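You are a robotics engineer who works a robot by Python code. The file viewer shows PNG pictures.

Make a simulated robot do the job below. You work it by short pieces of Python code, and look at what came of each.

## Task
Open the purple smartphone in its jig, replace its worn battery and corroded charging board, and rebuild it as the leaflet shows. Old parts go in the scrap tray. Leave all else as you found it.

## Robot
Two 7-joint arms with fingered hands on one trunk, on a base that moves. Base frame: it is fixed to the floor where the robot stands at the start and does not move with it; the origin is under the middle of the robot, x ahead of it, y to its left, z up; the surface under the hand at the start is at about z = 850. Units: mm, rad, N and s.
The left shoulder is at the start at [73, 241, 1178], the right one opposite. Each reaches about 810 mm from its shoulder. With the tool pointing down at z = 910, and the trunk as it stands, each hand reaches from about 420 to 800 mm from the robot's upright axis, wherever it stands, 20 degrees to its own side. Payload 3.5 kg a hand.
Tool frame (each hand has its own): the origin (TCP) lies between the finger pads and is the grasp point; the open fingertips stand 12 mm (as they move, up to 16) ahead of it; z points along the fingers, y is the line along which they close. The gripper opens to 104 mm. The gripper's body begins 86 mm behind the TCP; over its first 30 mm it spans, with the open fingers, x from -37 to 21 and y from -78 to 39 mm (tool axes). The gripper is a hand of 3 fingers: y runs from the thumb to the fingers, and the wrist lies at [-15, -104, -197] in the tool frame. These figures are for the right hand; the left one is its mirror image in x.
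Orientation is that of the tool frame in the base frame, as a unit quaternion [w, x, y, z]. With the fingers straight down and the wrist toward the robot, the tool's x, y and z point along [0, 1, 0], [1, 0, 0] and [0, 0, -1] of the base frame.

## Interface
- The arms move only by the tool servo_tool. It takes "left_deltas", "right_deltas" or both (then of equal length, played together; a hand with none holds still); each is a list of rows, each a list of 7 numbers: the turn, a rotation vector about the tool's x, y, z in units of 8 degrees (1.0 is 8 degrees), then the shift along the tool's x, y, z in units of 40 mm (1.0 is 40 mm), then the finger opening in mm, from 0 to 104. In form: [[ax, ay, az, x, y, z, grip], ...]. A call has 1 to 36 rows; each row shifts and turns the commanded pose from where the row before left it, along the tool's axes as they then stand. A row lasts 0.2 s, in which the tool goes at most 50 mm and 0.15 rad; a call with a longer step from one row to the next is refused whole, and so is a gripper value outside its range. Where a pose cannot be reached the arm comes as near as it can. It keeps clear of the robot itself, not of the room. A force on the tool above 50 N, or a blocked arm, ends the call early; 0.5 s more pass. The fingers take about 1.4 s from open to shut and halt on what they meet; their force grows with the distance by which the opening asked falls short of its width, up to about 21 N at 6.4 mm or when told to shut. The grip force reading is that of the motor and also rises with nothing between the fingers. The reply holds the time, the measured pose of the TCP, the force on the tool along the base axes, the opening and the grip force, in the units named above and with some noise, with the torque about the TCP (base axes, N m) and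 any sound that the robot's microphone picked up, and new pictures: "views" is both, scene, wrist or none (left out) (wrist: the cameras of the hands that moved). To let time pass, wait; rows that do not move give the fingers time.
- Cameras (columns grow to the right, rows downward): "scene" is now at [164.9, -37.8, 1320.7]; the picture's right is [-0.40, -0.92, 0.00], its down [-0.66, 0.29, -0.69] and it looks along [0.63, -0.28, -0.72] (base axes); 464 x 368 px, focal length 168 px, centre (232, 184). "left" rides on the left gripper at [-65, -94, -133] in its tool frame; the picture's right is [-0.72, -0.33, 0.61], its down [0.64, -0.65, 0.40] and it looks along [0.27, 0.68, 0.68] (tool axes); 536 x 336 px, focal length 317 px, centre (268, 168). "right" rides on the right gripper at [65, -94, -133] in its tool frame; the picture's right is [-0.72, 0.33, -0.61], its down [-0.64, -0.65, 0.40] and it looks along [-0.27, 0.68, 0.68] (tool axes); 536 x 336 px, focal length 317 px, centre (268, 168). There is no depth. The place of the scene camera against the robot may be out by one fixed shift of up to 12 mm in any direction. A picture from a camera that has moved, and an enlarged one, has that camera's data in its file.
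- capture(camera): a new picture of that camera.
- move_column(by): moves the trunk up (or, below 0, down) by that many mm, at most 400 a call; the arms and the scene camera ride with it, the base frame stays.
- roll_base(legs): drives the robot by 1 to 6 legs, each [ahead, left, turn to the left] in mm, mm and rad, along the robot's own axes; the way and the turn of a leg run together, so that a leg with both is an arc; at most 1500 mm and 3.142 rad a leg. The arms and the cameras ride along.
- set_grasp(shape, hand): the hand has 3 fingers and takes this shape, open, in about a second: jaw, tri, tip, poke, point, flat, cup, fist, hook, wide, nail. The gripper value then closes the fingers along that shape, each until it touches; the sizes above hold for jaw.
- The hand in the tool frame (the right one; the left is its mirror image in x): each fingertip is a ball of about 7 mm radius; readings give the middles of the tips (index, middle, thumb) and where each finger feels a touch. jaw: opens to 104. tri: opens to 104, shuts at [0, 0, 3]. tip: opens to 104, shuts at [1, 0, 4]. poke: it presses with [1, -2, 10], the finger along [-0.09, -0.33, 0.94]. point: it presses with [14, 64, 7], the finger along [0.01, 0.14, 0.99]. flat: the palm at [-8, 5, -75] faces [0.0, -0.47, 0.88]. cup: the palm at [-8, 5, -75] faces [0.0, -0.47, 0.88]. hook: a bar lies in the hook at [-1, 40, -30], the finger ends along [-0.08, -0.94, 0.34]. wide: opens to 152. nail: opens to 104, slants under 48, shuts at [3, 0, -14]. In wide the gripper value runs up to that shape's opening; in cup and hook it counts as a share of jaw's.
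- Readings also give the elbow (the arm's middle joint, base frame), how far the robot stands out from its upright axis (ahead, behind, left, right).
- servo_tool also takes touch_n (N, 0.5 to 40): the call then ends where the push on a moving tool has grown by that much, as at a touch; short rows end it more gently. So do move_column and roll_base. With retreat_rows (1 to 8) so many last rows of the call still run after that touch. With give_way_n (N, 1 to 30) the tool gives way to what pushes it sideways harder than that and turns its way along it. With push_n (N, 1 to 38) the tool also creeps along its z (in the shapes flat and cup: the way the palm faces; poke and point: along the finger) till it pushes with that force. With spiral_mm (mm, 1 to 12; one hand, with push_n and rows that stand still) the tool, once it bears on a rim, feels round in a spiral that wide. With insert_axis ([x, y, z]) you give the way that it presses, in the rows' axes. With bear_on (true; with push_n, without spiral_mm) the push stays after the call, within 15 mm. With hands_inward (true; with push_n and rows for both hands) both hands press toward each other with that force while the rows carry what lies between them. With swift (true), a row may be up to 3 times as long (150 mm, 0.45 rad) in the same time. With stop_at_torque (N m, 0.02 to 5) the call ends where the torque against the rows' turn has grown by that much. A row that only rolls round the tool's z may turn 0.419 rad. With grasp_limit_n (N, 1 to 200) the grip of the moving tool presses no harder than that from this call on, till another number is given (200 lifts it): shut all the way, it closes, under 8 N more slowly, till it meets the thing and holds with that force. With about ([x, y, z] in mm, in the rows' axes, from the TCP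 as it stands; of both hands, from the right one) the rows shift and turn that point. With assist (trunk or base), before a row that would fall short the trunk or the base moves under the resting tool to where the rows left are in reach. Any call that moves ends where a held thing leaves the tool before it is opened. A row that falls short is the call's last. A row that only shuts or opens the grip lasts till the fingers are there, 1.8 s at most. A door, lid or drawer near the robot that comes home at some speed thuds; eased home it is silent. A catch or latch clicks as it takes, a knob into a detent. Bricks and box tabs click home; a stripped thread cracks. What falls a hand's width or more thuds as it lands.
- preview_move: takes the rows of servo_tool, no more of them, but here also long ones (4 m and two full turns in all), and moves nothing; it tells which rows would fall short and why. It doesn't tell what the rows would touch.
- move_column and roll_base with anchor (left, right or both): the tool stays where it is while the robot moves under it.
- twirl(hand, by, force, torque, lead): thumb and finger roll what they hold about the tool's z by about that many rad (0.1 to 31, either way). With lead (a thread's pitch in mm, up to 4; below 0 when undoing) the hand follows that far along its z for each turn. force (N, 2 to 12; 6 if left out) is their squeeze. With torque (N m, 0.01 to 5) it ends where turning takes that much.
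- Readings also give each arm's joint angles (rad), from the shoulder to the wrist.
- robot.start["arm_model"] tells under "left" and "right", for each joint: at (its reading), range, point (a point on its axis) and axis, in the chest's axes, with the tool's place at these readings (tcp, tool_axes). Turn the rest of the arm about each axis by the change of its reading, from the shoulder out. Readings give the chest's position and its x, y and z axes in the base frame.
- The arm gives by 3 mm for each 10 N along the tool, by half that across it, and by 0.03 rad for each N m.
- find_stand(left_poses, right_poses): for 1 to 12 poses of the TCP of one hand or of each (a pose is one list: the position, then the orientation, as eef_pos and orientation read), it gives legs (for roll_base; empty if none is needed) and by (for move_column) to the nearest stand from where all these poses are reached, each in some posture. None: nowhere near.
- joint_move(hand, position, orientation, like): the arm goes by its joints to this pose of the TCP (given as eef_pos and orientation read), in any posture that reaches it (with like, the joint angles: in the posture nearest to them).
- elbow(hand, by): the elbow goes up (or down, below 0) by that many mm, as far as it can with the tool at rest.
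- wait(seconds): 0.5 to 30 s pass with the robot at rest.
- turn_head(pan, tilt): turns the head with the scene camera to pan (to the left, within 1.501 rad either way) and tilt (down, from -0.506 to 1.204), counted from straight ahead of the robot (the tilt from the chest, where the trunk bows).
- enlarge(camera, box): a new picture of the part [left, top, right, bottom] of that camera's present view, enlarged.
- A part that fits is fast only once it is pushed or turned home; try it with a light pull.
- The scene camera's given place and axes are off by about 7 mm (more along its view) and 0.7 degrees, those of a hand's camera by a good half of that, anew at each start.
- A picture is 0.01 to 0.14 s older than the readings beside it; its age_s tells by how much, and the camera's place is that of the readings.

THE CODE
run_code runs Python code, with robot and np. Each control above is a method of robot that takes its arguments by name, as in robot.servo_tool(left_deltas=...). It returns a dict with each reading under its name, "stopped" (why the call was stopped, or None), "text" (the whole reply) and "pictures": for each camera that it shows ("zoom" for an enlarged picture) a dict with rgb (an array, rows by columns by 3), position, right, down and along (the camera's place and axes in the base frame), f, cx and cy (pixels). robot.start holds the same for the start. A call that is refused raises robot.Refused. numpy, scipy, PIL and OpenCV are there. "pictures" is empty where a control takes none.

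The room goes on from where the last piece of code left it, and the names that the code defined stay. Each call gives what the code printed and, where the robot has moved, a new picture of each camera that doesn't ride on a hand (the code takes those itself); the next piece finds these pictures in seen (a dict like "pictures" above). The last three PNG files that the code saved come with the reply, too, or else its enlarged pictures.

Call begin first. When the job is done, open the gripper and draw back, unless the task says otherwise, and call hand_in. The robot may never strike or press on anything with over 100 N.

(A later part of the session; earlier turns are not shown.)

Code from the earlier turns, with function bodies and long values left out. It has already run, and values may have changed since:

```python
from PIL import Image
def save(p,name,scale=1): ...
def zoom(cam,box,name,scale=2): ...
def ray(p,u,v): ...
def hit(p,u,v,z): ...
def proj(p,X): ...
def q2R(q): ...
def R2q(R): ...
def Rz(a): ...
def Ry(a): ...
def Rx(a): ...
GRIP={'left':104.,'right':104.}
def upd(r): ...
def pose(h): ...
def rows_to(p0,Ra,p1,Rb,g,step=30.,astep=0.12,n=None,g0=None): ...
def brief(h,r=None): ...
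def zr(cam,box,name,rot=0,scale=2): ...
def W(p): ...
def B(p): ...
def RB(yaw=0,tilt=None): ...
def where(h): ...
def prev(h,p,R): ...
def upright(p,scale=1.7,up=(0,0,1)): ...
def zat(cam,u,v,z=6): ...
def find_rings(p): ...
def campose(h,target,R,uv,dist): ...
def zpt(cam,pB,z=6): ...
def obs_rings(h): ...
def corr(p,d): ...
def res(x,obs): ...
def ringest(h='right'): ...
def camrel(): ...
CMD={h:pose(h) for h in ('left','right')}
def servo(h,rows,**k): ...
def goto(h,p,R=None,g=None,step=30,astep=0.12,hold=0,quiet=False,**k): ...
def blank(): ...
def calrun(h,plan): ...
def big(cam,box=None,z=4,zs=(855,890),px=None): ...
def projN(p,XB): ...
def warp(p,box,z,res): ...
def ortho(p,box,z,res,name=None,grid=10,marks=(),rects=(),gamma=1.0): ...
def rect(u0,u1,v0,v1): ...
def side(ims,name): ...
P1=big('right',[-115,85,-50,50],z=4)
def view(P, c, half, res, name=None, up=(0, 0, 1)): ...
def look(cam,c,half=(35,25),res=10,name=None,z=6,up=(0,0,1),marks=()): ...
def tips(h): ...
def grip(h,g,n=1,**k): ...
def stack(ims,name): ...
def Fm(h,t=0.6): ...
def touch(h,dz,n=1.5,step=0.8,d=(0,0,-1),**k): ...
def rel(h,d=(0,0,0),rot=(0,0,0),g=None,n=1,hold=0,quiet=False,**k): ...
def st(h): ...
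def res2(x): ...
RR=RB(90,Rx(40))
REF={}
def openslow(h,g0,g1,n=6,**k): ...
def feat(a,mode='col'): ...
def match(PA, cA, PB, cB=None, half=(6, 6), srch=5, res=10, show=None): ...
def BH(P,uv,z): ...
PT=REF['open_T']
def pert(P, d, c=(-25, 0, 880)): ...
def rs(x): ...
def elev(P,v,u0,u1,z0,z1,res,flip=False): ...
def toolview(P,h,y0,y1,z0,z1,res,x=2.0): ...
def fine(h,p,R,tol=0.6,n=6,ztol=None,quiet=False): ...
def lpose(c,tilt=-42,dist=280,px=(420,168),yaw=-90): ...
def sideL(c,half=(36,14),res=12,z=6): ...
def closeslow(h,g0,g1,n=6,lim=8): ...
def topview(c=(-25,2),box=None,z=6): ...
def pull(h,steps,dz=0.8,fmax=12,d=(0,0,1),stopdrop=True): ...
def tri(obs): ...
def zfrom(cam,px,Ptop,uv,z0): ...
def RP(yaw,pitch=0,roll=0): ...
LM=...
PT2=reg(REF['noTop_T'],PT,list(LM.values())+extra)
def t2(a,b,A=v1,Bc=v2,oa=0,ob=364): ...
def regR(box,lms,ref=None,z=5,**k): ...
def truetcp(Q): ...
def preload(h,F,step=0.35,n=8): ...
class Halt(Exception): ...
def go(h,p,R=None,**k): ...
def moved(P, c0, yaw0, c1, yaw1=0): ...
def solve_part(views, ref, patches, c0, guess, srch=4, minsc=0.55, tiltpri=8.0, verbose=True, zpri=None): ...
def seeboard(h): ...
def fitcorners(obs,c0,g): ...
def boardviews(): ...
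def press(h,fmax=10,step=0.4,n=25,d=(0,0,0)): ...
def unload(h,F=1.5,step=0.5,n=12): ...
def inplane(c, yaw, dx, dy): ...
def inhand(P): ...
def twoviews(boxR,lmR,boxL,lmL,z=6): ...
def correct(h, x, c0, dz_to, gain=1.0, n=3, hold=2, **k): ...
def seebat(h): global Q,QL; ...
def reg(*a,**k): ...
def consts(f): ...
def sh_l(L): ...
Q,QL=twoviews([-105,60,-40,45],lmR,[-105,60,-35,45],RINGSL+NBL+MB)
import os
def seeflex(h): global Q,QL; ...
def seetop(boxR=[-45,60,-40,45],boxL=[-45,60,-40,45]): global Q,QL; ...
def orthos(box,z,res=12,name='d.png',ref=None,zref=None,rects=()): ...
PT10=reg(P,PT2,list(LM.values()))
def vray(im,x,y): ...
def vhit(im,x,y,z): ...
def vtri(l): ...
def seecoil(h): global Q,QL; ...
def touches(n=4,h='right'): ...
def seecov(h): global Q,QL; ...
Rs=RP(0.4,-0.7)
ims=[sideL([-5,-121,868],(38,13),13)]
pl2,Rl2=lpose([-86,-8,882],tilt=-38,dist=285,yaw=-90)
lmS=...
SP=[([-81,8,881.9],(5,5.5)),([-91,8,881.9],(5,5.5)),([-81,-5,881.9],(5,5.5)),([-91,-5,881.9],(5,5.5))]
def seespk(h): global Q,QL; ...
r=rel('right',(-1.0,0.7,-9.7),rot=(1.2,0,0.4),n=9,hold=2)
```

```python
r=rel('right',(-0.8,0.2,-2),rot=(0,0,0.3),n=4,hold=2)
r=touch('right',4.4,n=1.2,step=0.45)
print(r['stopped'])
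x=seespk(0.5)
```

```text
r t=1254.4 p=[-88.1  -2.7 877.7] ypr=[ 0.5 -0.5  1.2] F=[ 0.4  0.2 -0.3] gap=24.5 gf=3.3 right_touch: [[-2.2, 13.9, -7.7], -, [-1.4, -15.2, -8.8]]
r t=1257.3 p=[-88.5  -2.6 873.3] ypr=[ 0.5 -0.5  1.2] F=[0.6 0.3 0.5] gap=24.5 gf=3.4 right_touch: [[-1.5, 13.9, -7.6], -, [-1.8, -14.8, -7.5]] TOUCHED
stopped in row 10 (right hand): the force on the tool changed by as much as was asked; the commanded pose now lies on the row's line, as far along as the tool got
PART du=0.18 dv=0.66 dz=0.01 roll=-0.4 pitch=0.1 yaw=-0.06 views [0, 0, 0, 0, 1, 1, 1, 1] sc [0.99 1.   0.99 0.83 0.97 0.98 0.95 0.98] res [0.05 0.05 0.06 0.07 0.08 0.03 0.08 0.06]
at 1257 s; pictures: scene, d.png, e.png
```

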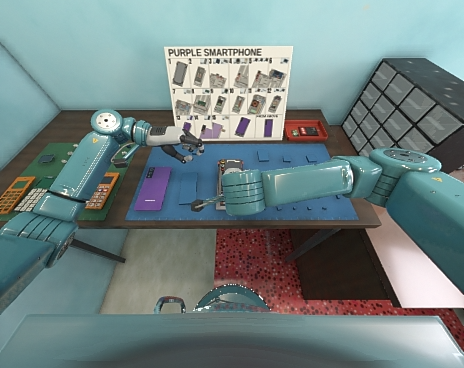

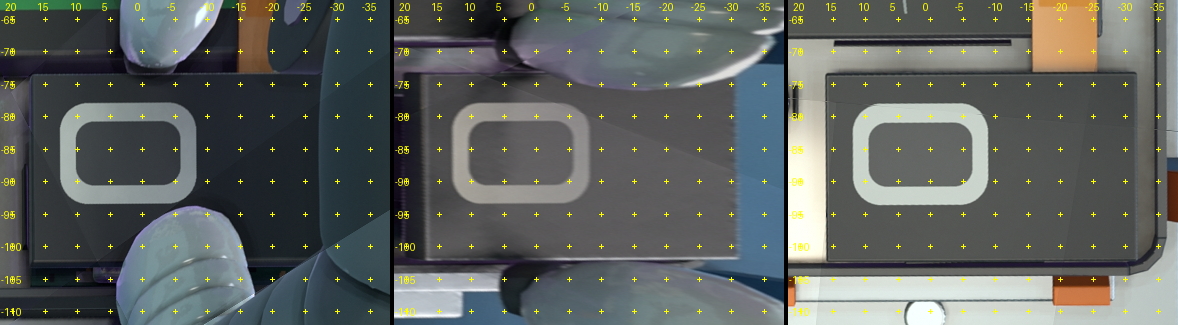

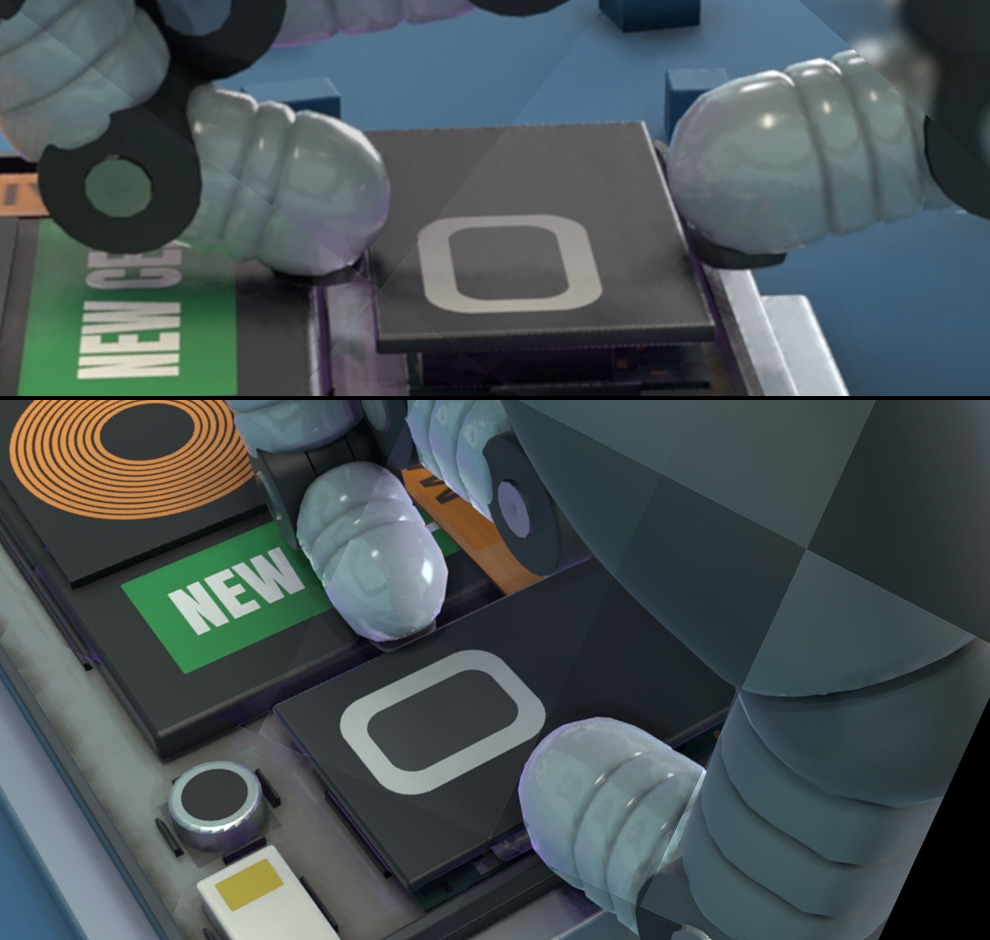

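```python
r=rel('right',(0,-0.3,0.9),n=2,hold=2)
r=grip('right',29,4); st('right'); print(r['stopped'])
r=rel('right',(0,0,7),n=5,hold=1)
x=seespk(0)
```

```text
r t=1258.2 p=[-88.   -3.3 874.4] ypr=[ 0.5 -0.5  1.2] F=[-0.1  0.3  0.1] gap=24.5 gf=3.0 right_touch: [[-2.3, 14.4, -8.3], -, [-2.2, -14.7, -7.9]]
r t=1259.6 p=[-88.   -3.3 874.3] ypr=[ 0.5 -0.5  1.2] F=[ 0.  -0.1 -0.2] gap=29.3 gf=0.1
None
r t=1260.9 p=[-87.5  -4.1 883.2] ypr=[ 0.4 -0.7  1.2] F=[ 0.6 -0.4 -0.9] gap=29.3 gf=0.1
PART du=0.19 dv=-0.20 dz=0.06 roll=-0.5 pitch=0.1 yaw=-0.46 views [0, 0, 0, 0, 1, 1, 1, 1] sc [0.99 0.99 0.99 0.79 0.98 0.98 0.89 0.98] res [0.07 0.05 0.07 0.07 0.08 0.04 0.11 0.05]
at 1261 s; pictures: scene, d.png, e.png
```

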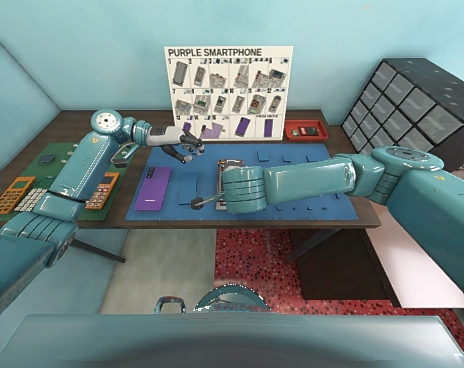

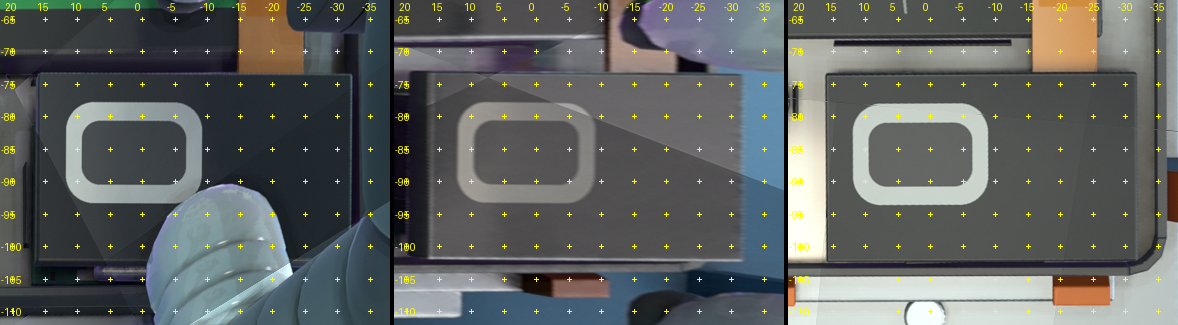

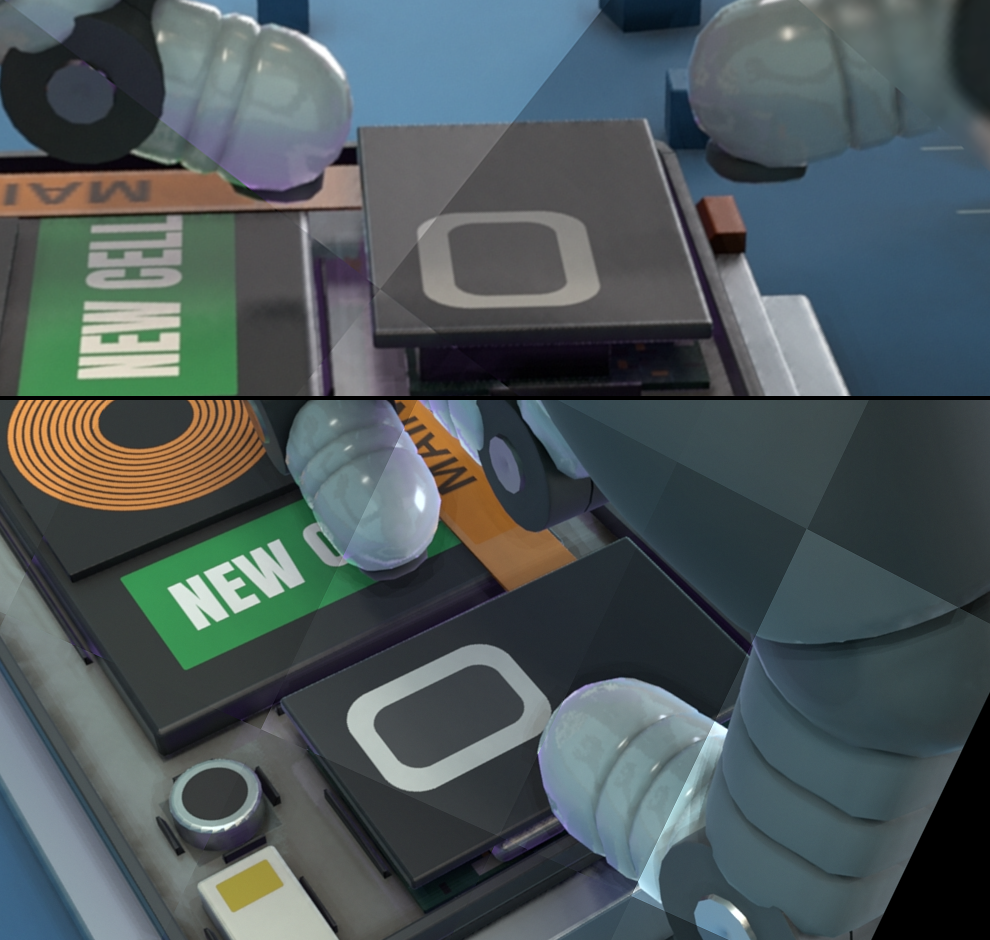

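```python
go('right',[-100.5,-5.5,882.5],RP(0,0),g=17,step=5,astep=0.04,hold=3)
r=touch('right',9,n=1.5,step=0.6)
if 'heard' not in r['text']:
    press('right',fmax=10,step=0.4,n=20)
x=seespk(0)
```

```text
r t=1262.3 p=[-99.7  -5.7 882.2] ypr=[ 0.  -0.2 -0.1] F=[ 0.1 -0.3  0.1] gap=17.4 gf=0.1
r t=1266.0 p=[-98.3  -5.4 874.8] ypr=[ 0.  -0.2 -0.1] F=[ 0.5 -0.5  1. ] gap=16.9 gf=0.0 right_touch: [[5.9, 11.9, -5.4], -, -] TOUCHED
r t=1269.5 p=[-99.8  -6.4 874.2] ypr=[ 0.  -0.3  0.1] F=[ 0.3 -0.5  3.9] gap=17.4 gf=0.0 right_touch: [[6.2, 13.8, -6.4], -, -] heard: snap
PART du=0.03 dv=-0.18 dz=0.06 roll=-0.2 pitch=0.1 yaw=-0.39 views [0, 0, 0, 1, 1, 1] sc [0.99 0.97 0.82 0.97 0.98 0.59] res [0.06 0.04 0.07 0.04 0.03 0.04]
at 1270 s; pictures: scene, d.png, e.png
```

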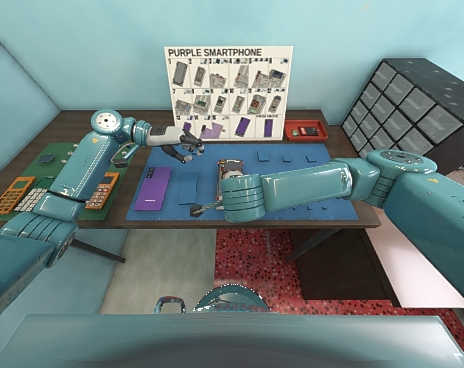

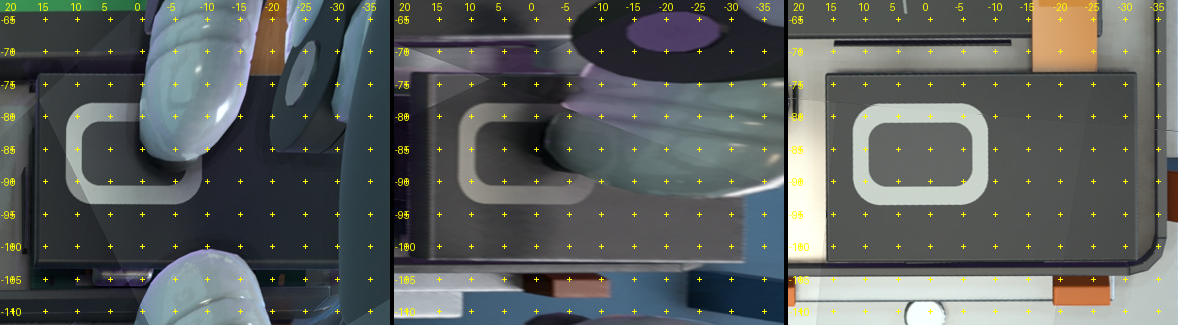

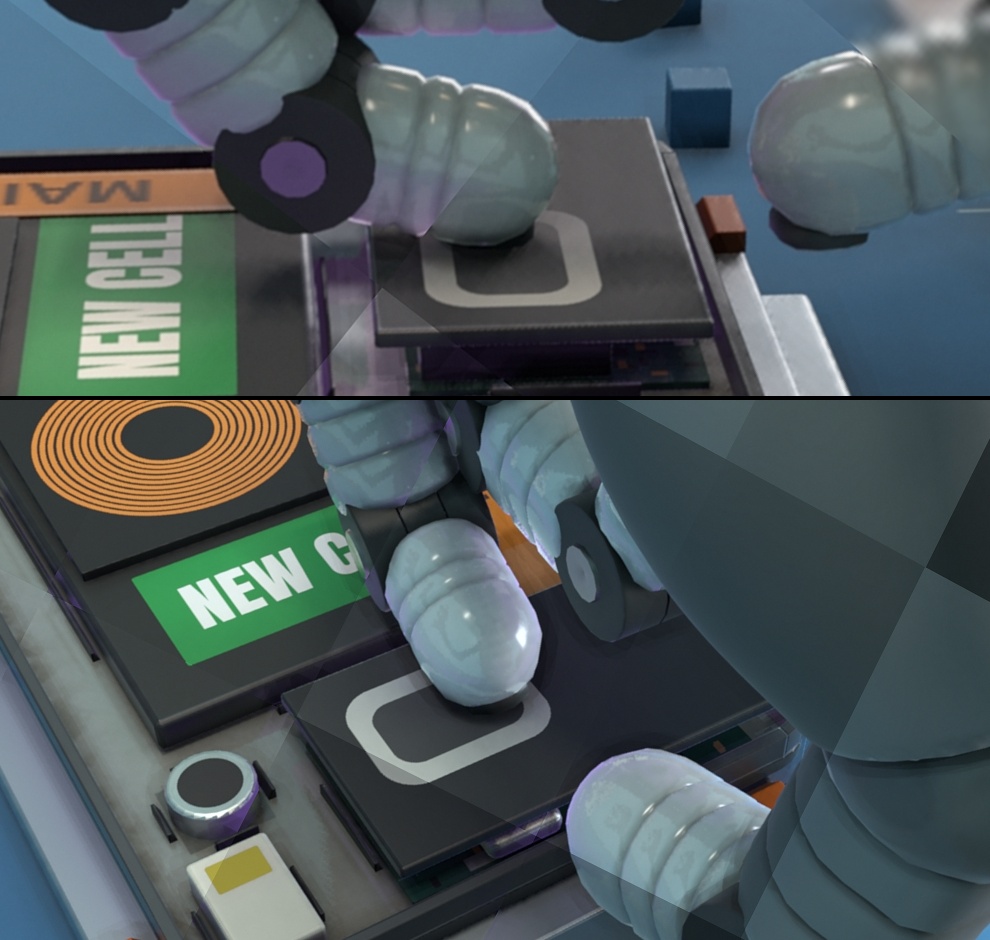

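```python
unload('right',0.8)
rel('right',(0,0,30),n=4,quiet=True)
go('left',[-60,290,1000],RB(-60),quiet=True)
go('right',[-40,-25,950],RP(10,0),quiet=True)
P=topview()
PT11=reg(P,PT,list(LM.values()))
ims=[]
for P_ in (PT11,PT):
    ortho(P_,[-115,65,-45,50],881.5,6,'_t.png'); ims.append(Image.open('_t.png').copy())
side(ims,'a.png'); os.remove('_t.png')
Pl=big('left',[-140,50,200,300],z=6,zs=(855,875))
ortho(Pl,[-140,50,195,305],867,5,'b.png')
print(REF['closed_R_pose'], np.round(B(P1['position'])))
ortho(P1,[-115,65,-45,50],884,5,'c.png')
```

```text
r t=1273.5 p=[-99.6  -6.8 875.9] ypr=[ 0.  -0.3 -0. ] F=[ 0.4 -0.3  0.7] gap=17.7 gf=0.0 right_touch: [[5.6, 12.2, -7.0], -, -]
(array([ 657.4, -403.6,  967.1]), array([[-0.94,  0.26,  0.22],
       [ 0.34,  0.72,  0.6 ],
       [-0.  ,  0.64, -0.77]])) [-206.  -52. 1093.]
at 1280 s; pictures: scene, a.png, b.png, c.png
```

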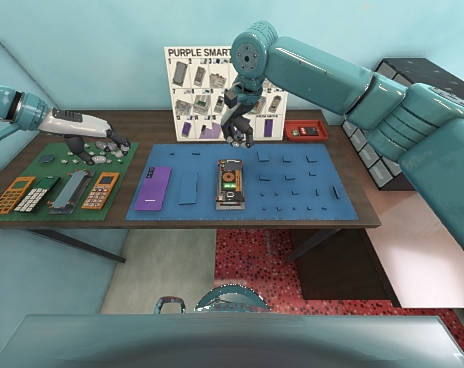

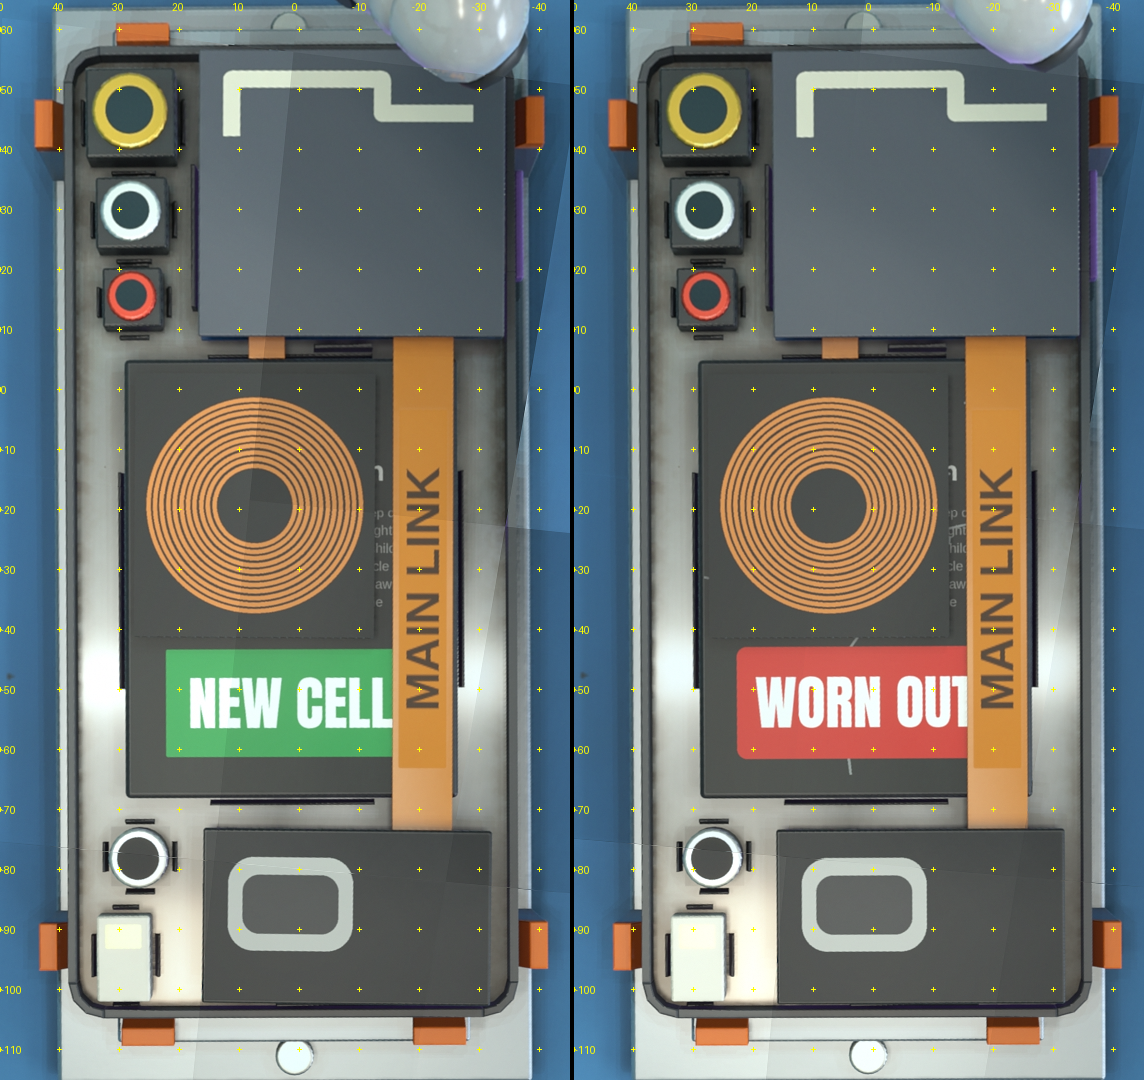

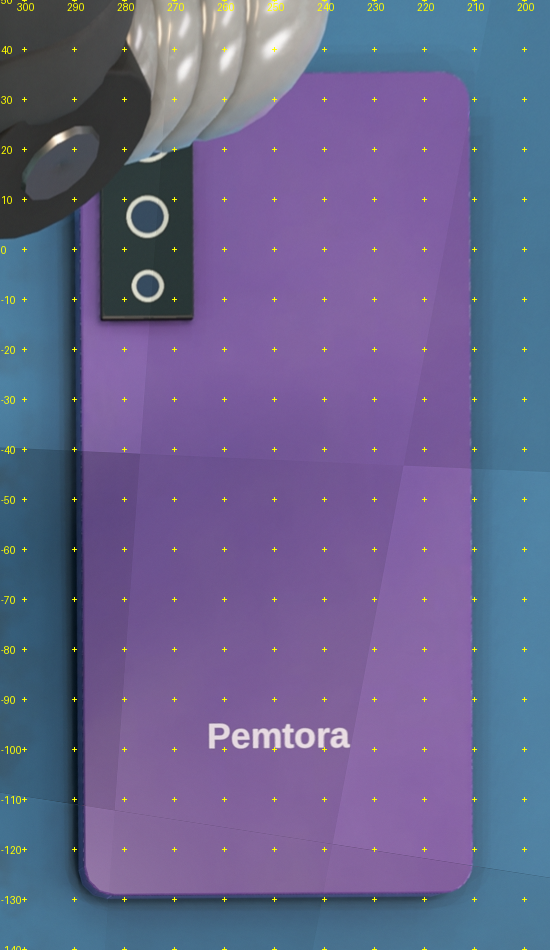

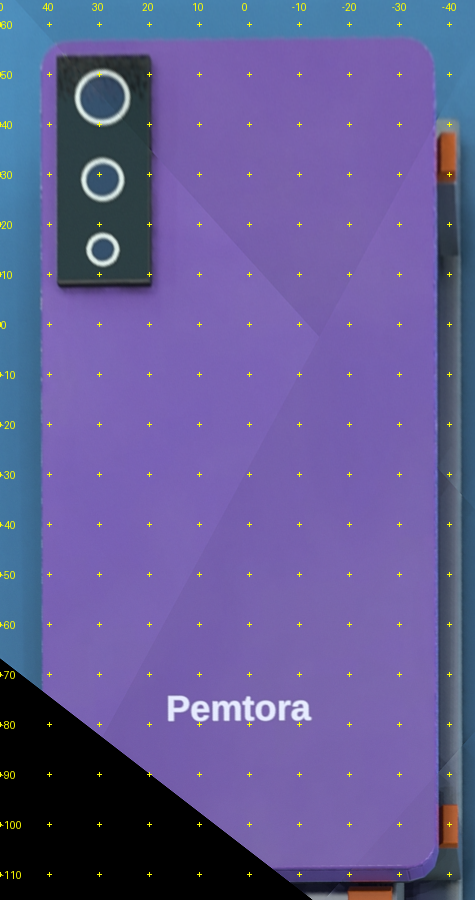

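```python
pR,RRr=REF['closed_R_pose']
print(B(pR))
pRb=B(pR)
go('right',[30,-120,985],RP(70,10),quiet=True)
go('right',pRb,RR,hold=1)
print(np.abs(pose('right')[1]-RRr).max())
r=robot.set_grasp(shape='jaw',hand='left'); upd(r)
print(r['left_finger_gap'], GRIP)
GRIP['left']=96
CMD['left']=pose('left')
Rk=RB(-90)
go('left',[-46.5,249,930],Rk,g=96,quiet=True)
go('left',[-46.5,249,885],Rk,g=96,step=15,hold=2)
print(tips('left'))
a=look('right',[-46,250,868],(90,35),5.5)
b=look('left',[-46,250,868],(90,60),5.5)
stack([a,b],'a.png')
```

```text
[  67.08 -176.3   967.1 ]
r t=1283.9 p=[  67.5 -175.8  968.5] ypr=[ 89.8 -40.1   0.1] F=[ 0.6  0.2 -0.2] gap=16.9 gf=0.1
0.00510875712327985
92.6 {'left': 20.0, 'right': 17.0}
l t=1287.7 p=[-46.5 247.3 883.5] ypr=[-90.2  -0.   -0.1] F=[ 0.5 -0.1 -0.6] gap=93.2 gf=0.0
[array([-52.54, 191.59, 879.73]), array([-35.94, 192.52, 879.8 ]), array([-46.48, 302.76, 880.48])]
at 1288 s; pictures: scene, a.png
```

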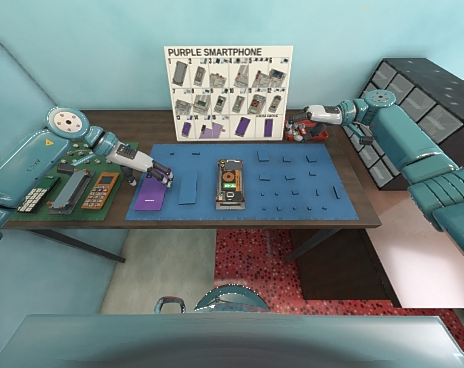

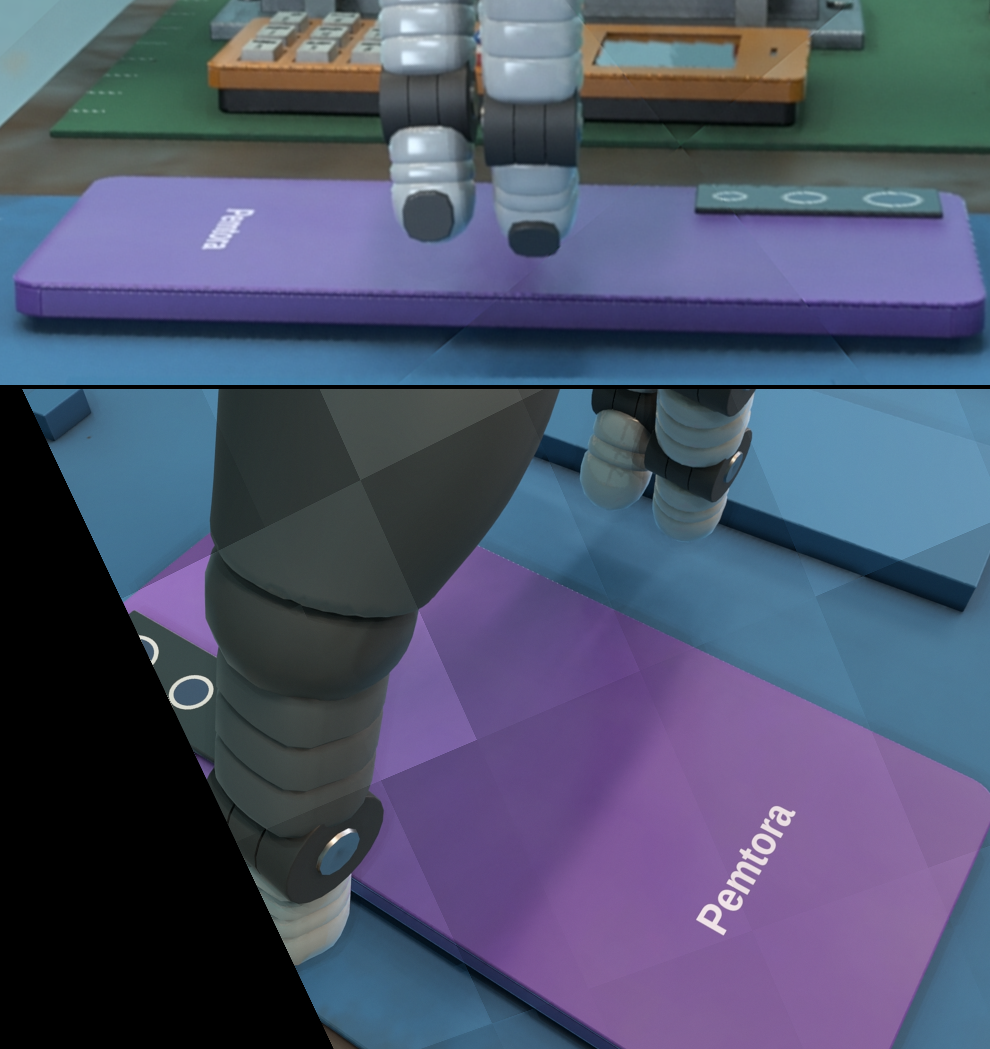

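```python
go('left',[-46.5,249.5,872],Rk,g=88,step=5,hold=2,quiet=True)
fine('left',[-46.5,249.5,867.3],Rk,tol=0.7)
print(tips('left'))
a=look('right',[-46,250,866],(50,22),10)
b=look('left',[-46,250,866],(70,55),7)
stack([a,b],'a.png')
```

```text
l t=1291.6 p=[-45.8 249.7 868. ] ypr=[-89.7   0.    0. ] F=[-0.   0.2 -0. ] gap=89.3 gf=0.1
[array([-52.1 , 199.21, 863.7 ]), array([-34.9 , 198.91, 863.2 ]), array([-46.72, 301.44, 865.6 ])]
at 1292 s; pictures: scene, a.png
```

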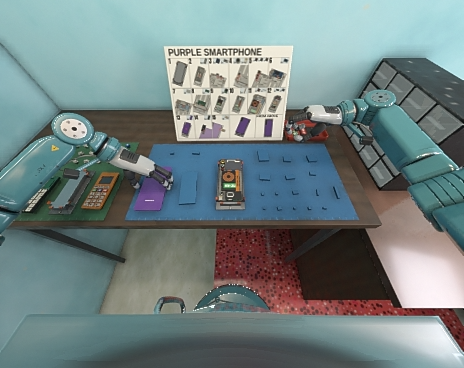

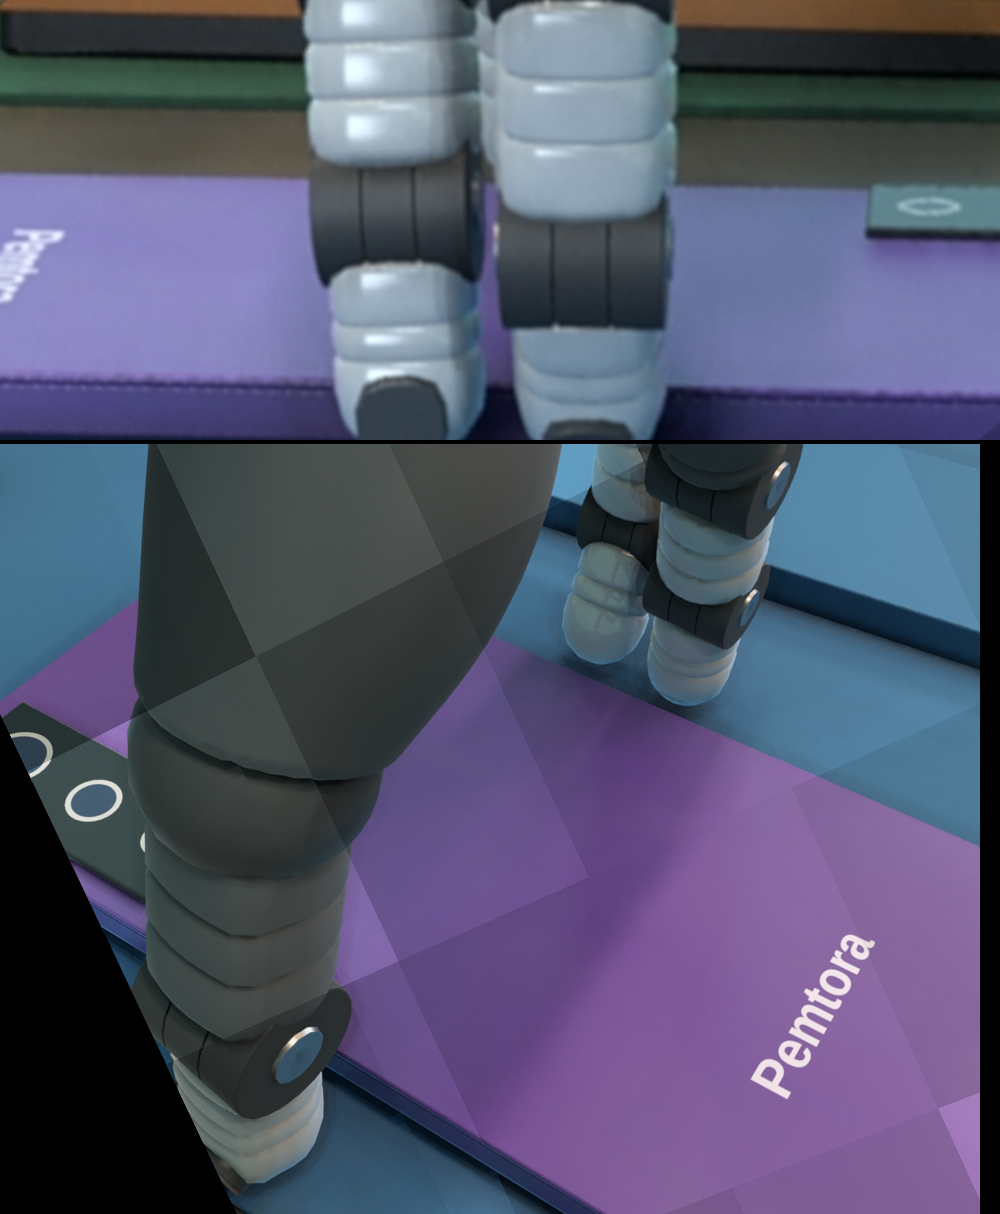

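```python
r=grip('left',66,8,grasp_limit_n=8); st('left'); print(tips('left'))
a=look('right',[-46,235,864],(95,25),5.2)
r=rel('left',(0,0,5),n=5,hold=2)
a2=look('right',[-46,235,864],(95,25),5.2)
b=look('left',[-46,250,870],(70,55),7)
stack([a,a2,b],'a.png')
```

```text
l t=1293.8 p=[-46.8 248.6 868.3] ypr=[-89.8   0.    0.1] F=[ 0.1 -0.2  1.8] gap=71.1 gf=4.6 left_touch: [[-6.0, 38.4, 8.3], [10.8, 40.4, 8.6], [0.5, -39.9, 7.4]]
[array([-51.99, 205.54, 864.27]), array([-35.79, 205.2 , 864.81]), array([-46.72, 292.46, 865.32])]
l t=1295.7 p=[-45.1 249.4 872.2] ypr=[-89.7   0.    0. ] F=[ 0.2 -0.7  0.7] gap=63.4 gf=0.5 left_touch: [-, [12.6, 38.1, 11.6], -]
at 1296 s; pictures: scene, a.png
```

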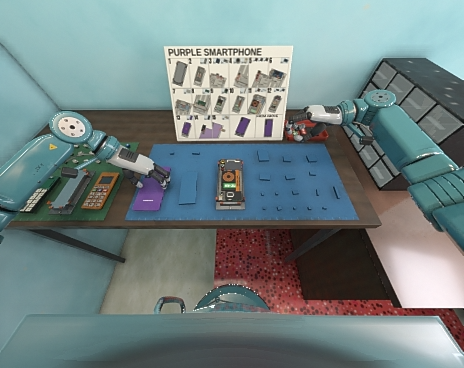

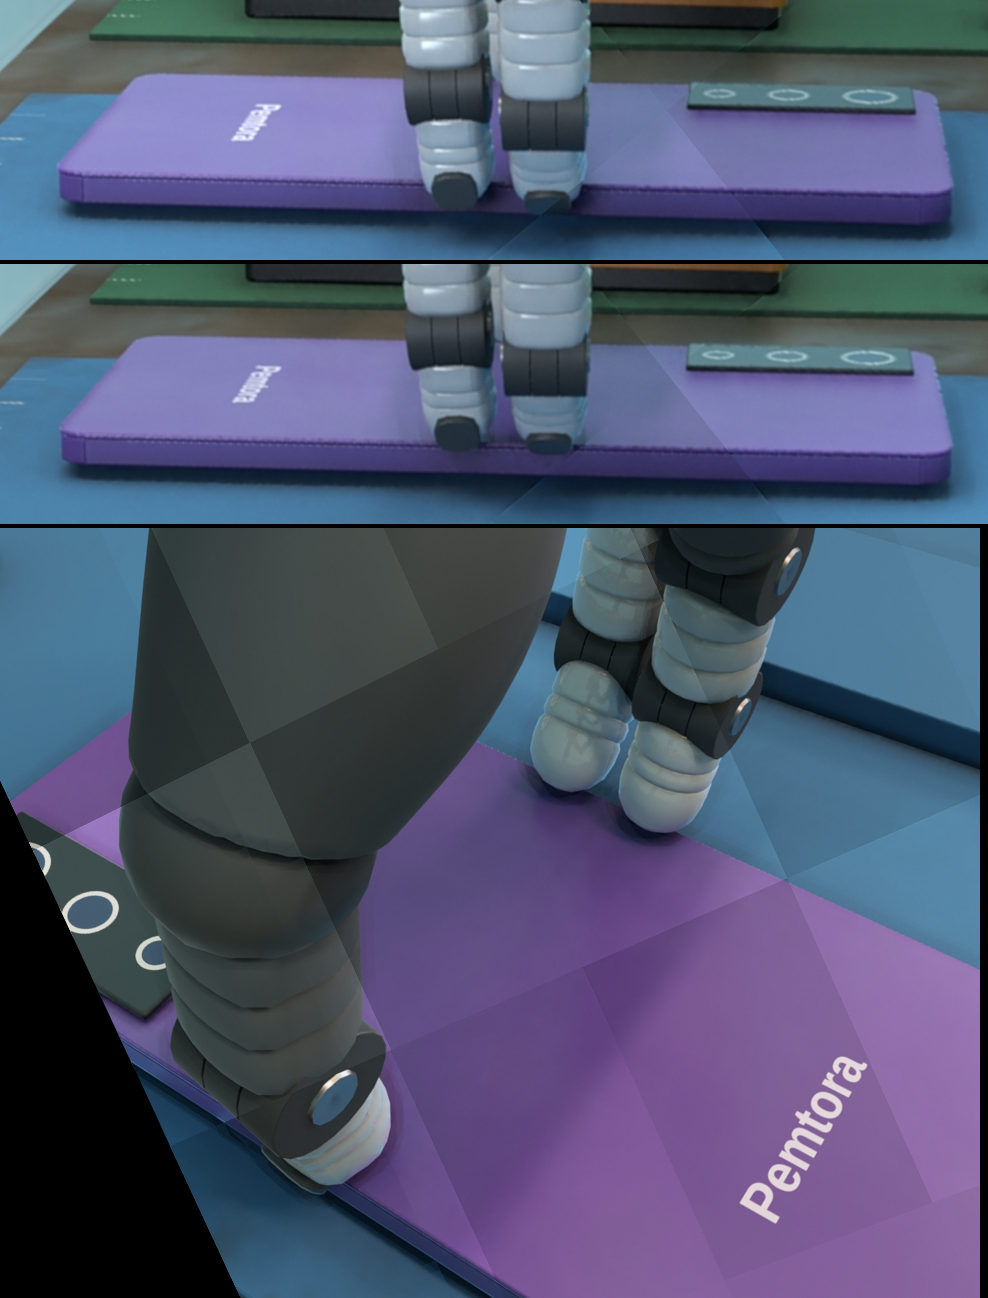

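```python
rel('left',(0,0,3),n=2,quiet=True)
r=grip('left',90,5)
Rk=RB(-90)
rel('left',(0,0,-5),rot=(-0.8,0,0),n=4,hold=2)
r=touch('left',10,n=1.5,step=0.7)
print(r['stopped'])
rel('left',(0,0,0.5),n=1,hold=2)
print(tips('left'))
a=look('right',[-46,235,860],(50,22),10)
b=look('left',[-46,250,862],(70,55),7)
stack([a,b],'a.png')
```

```text
l t=1299.6 p=[-46.9 249.2 869.8] ypr=[-89.7  -0.6   0.1] F=[ 0.3 -0.3  0.7] gap=92.2 gf=0.2
l t=1302.2 p=[-46.7 249.8 863.7] ypr=[-89.7  -0.5   0.1] F=[0.2 1.5 1.2] gap=91.3 gf=6.4 left_touch: [-, -, [-0.5, -44.8, 10.0]] TOUCHED
stopped in row 11 (left hand): the force on the tool changed by as much as was asked; the commanded pose now lies on the row's line, as far along as the tool got
l t=1303.2 p=[-46.7 249.3 863.9] ypr=[-89.7  -0.9   0. ] F=[-0.9 -0.2  0.8] gap=90.5 gf=0.1 stopped in row 3 (left hand): the held thing left the tool; the commanded pose is now the measured one
[array([-52.59, 196.61, 860.34]), array([-35.9 , 197.22, 860.85]), array([-46.64, 303.06, 860.03])]
at 1303 s; pictures: scene, a.png
```

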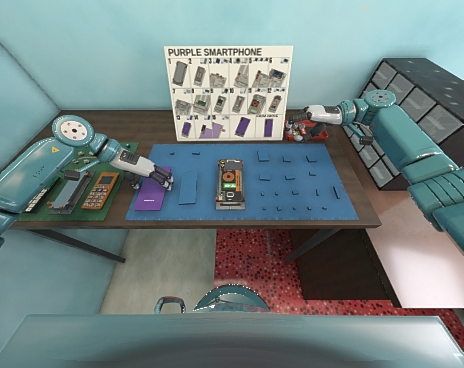

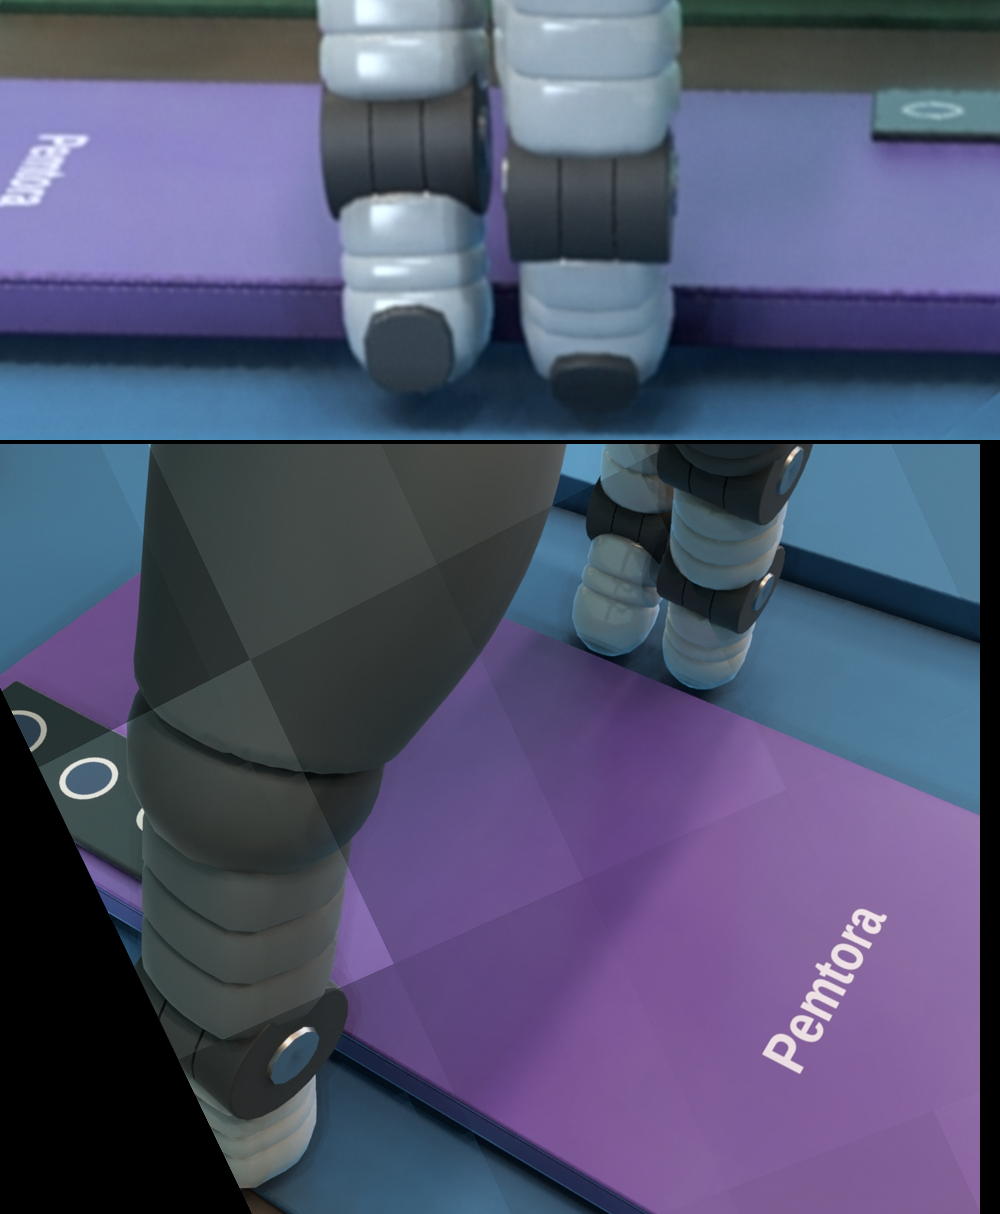

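```python
CMD['left']=pose('left')
rel('left',(0,0,0.1),rot=(0.6,0,0),n=2,hold=2)
r=grip('left',68,8,grasp_limit_n=8); st('left'); print(tips('left'))
a=look('right',[-46,235,862],(95,25),5.2)
b=look('left',[-46,250,862],(70,55),7)
stack([a,b],'a.png')
```

```text
l t=1304.1 p=[-46.7 249.4 864. ] ypr=[-89.8  -0.3   0.1] F=[ 0.2 -0.1  0.1] gap=89.8 gf=0.0
l t=1306.3 p=[-46.7 249.4 863.9] ypr=[-89.8  -0.3   0.1] F=[-0.  -0.1  0.2] gap=78.2 gf=7.6 left_touch: [[-6.0, 41.2, 4.9], [11.2, 41.2, 4.5], [-0.2, -37.8, 3.7]]
[array([-52.28, 203.3 , 860.77]), array([-35.47, 202.66, 860.29]), array([-46.71, 293.22, 859.94])]
at 1306 s; pictures: scene, a.png
```

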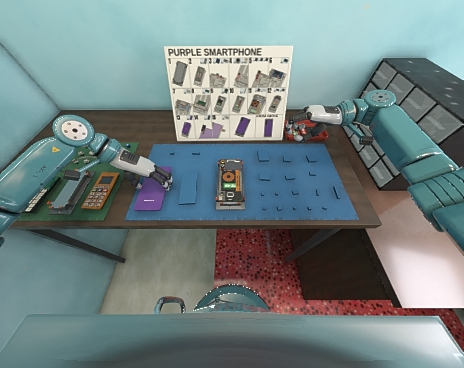

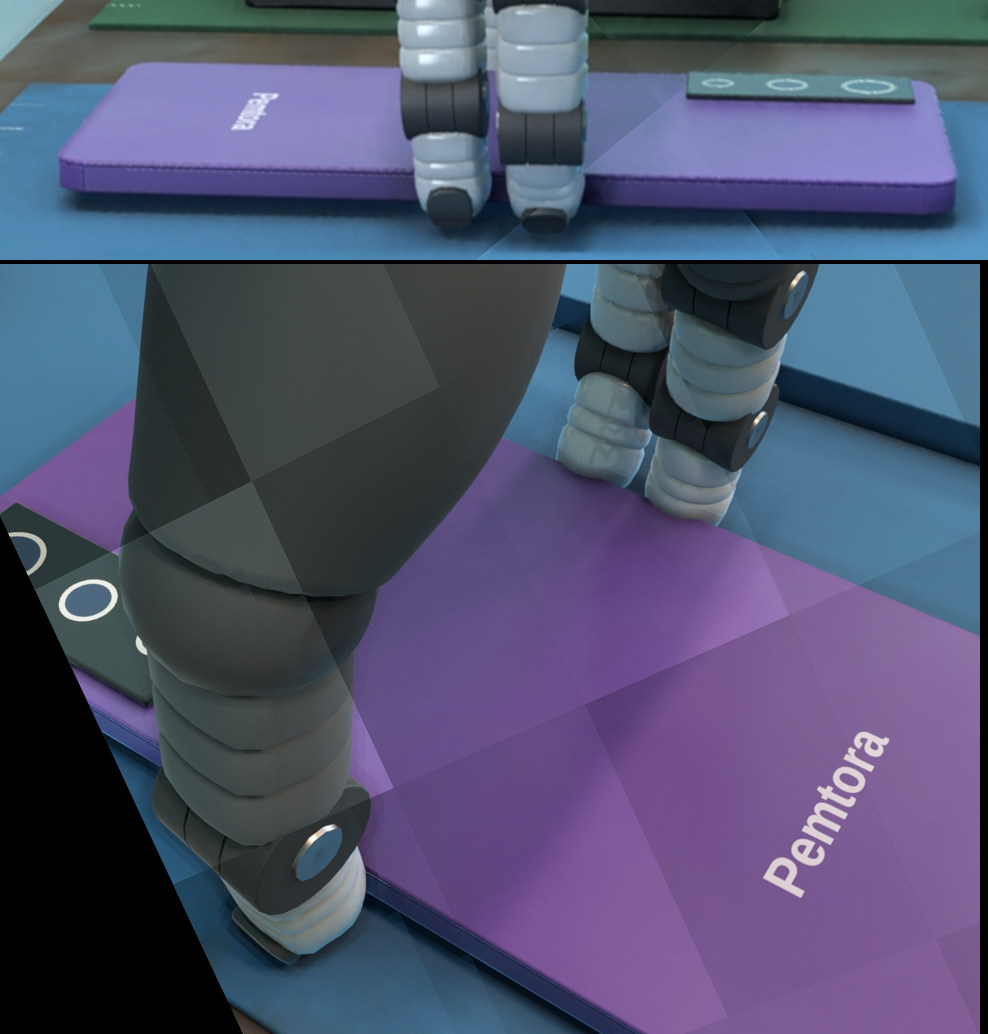

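```python
r=rel('left',(0,0,4),n=6,hold=2)
a=look('right',[-46,235,868],(95,25),5.2)
if not r['stopped']:
    r=rel('left',(0,0,6),n=4,hold=2)
    robot.wait(seconds=4); r=rel('left',(0,0,0),n=1)
a2=look('right',[-46,235,868],(95,25),5.2)
stack([a,a2],'a.png')
```

```text
l t=1308.3 p=[-45.7 250.2 868.6] ypr=[-89.8  -0.3   0.1] F=[ 0.3  0.  -0. ] gap=75.6 gf=7.9 left_touch: [[-5.7, 38.8, 3.8], [11.4, 39.4, 3.7], [0.6, -39.2, 2.7]]
l t=1309.6 p=[-46.  249.2 875. ] ypr=[-89.8  -0.3   0.1] F=[ 0.1  0.5 -0.2] gap=76.4 gf=8.5 left_touch: [[-5.6, 41.4, 4.0], [11.7, 41.0, 3.8], [0.3, -39.9, 3.0]]
l t=1313.9 p=[-46.1 249.2 874.8] ypr=[-89.8  -0.3   0.1] F=[ 0.2 -0.1 -0.5] gap=76.7 gf=8.1 left_touch: [[-5.7, 41.5, 4.1], [10.9, 40.9, 4.9], [0.9, -38.7, 3.6]]
at 1314 s; pictures: scene, a.png
```

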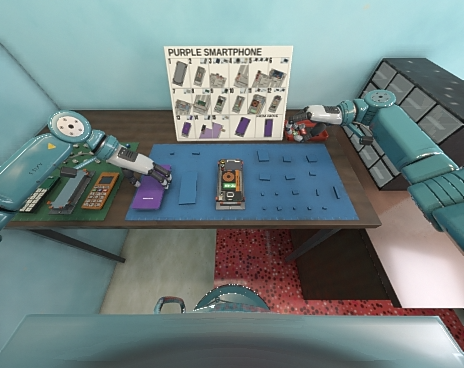

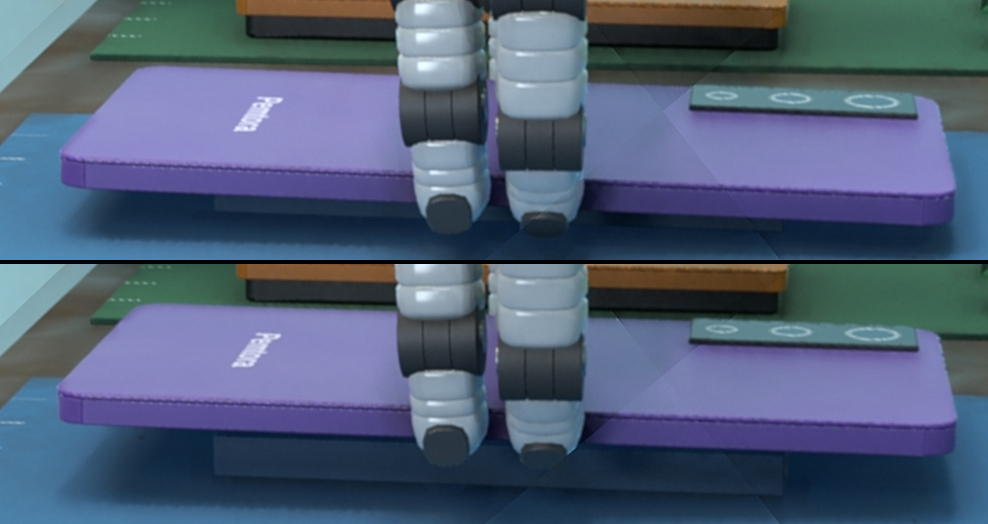

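```python
Rk2=RB(-89.8)
go('left',[-46,249,885],Rk2,step=5,quiet=True)
go('left',[-35,130,908],Rk2,step=14,quiet=True)
go('left',[-23.5,1.5,908],Rk2,step=14,quiet=True)
rel('left',(0,0,-5),rot=(0,-0.9,0),n=4,hold=2)
Pr=big('right',[-125,75,-50,50],z=6,zs=(865,905))
Pl=big('left',[-125,75,-50,50],z=6,zs=(865,905))
stack([view(Pr,[-24,0,888],(100,40),5.5),view(Pl,[-40,0,888],(100,75),5.5)],'a.png')
view(REF['closed_R'],[-24,0,880],(100,35),5.5).save('b.png')
```

```text
l t=1321.0 p=[-23.5   1.8 901.6] ypr=[-89.7   0.1   1. ] F=[ 0.4  0.2 -0.6] gap=76.5 gf=7.4 left_touch: [[-6.7, 41.1, 4.1], [10.2, 41.5, 4.3], [0.5, -38.7, 2.6]]
at 1321 s; pictures: scene, a.png, b.png
```

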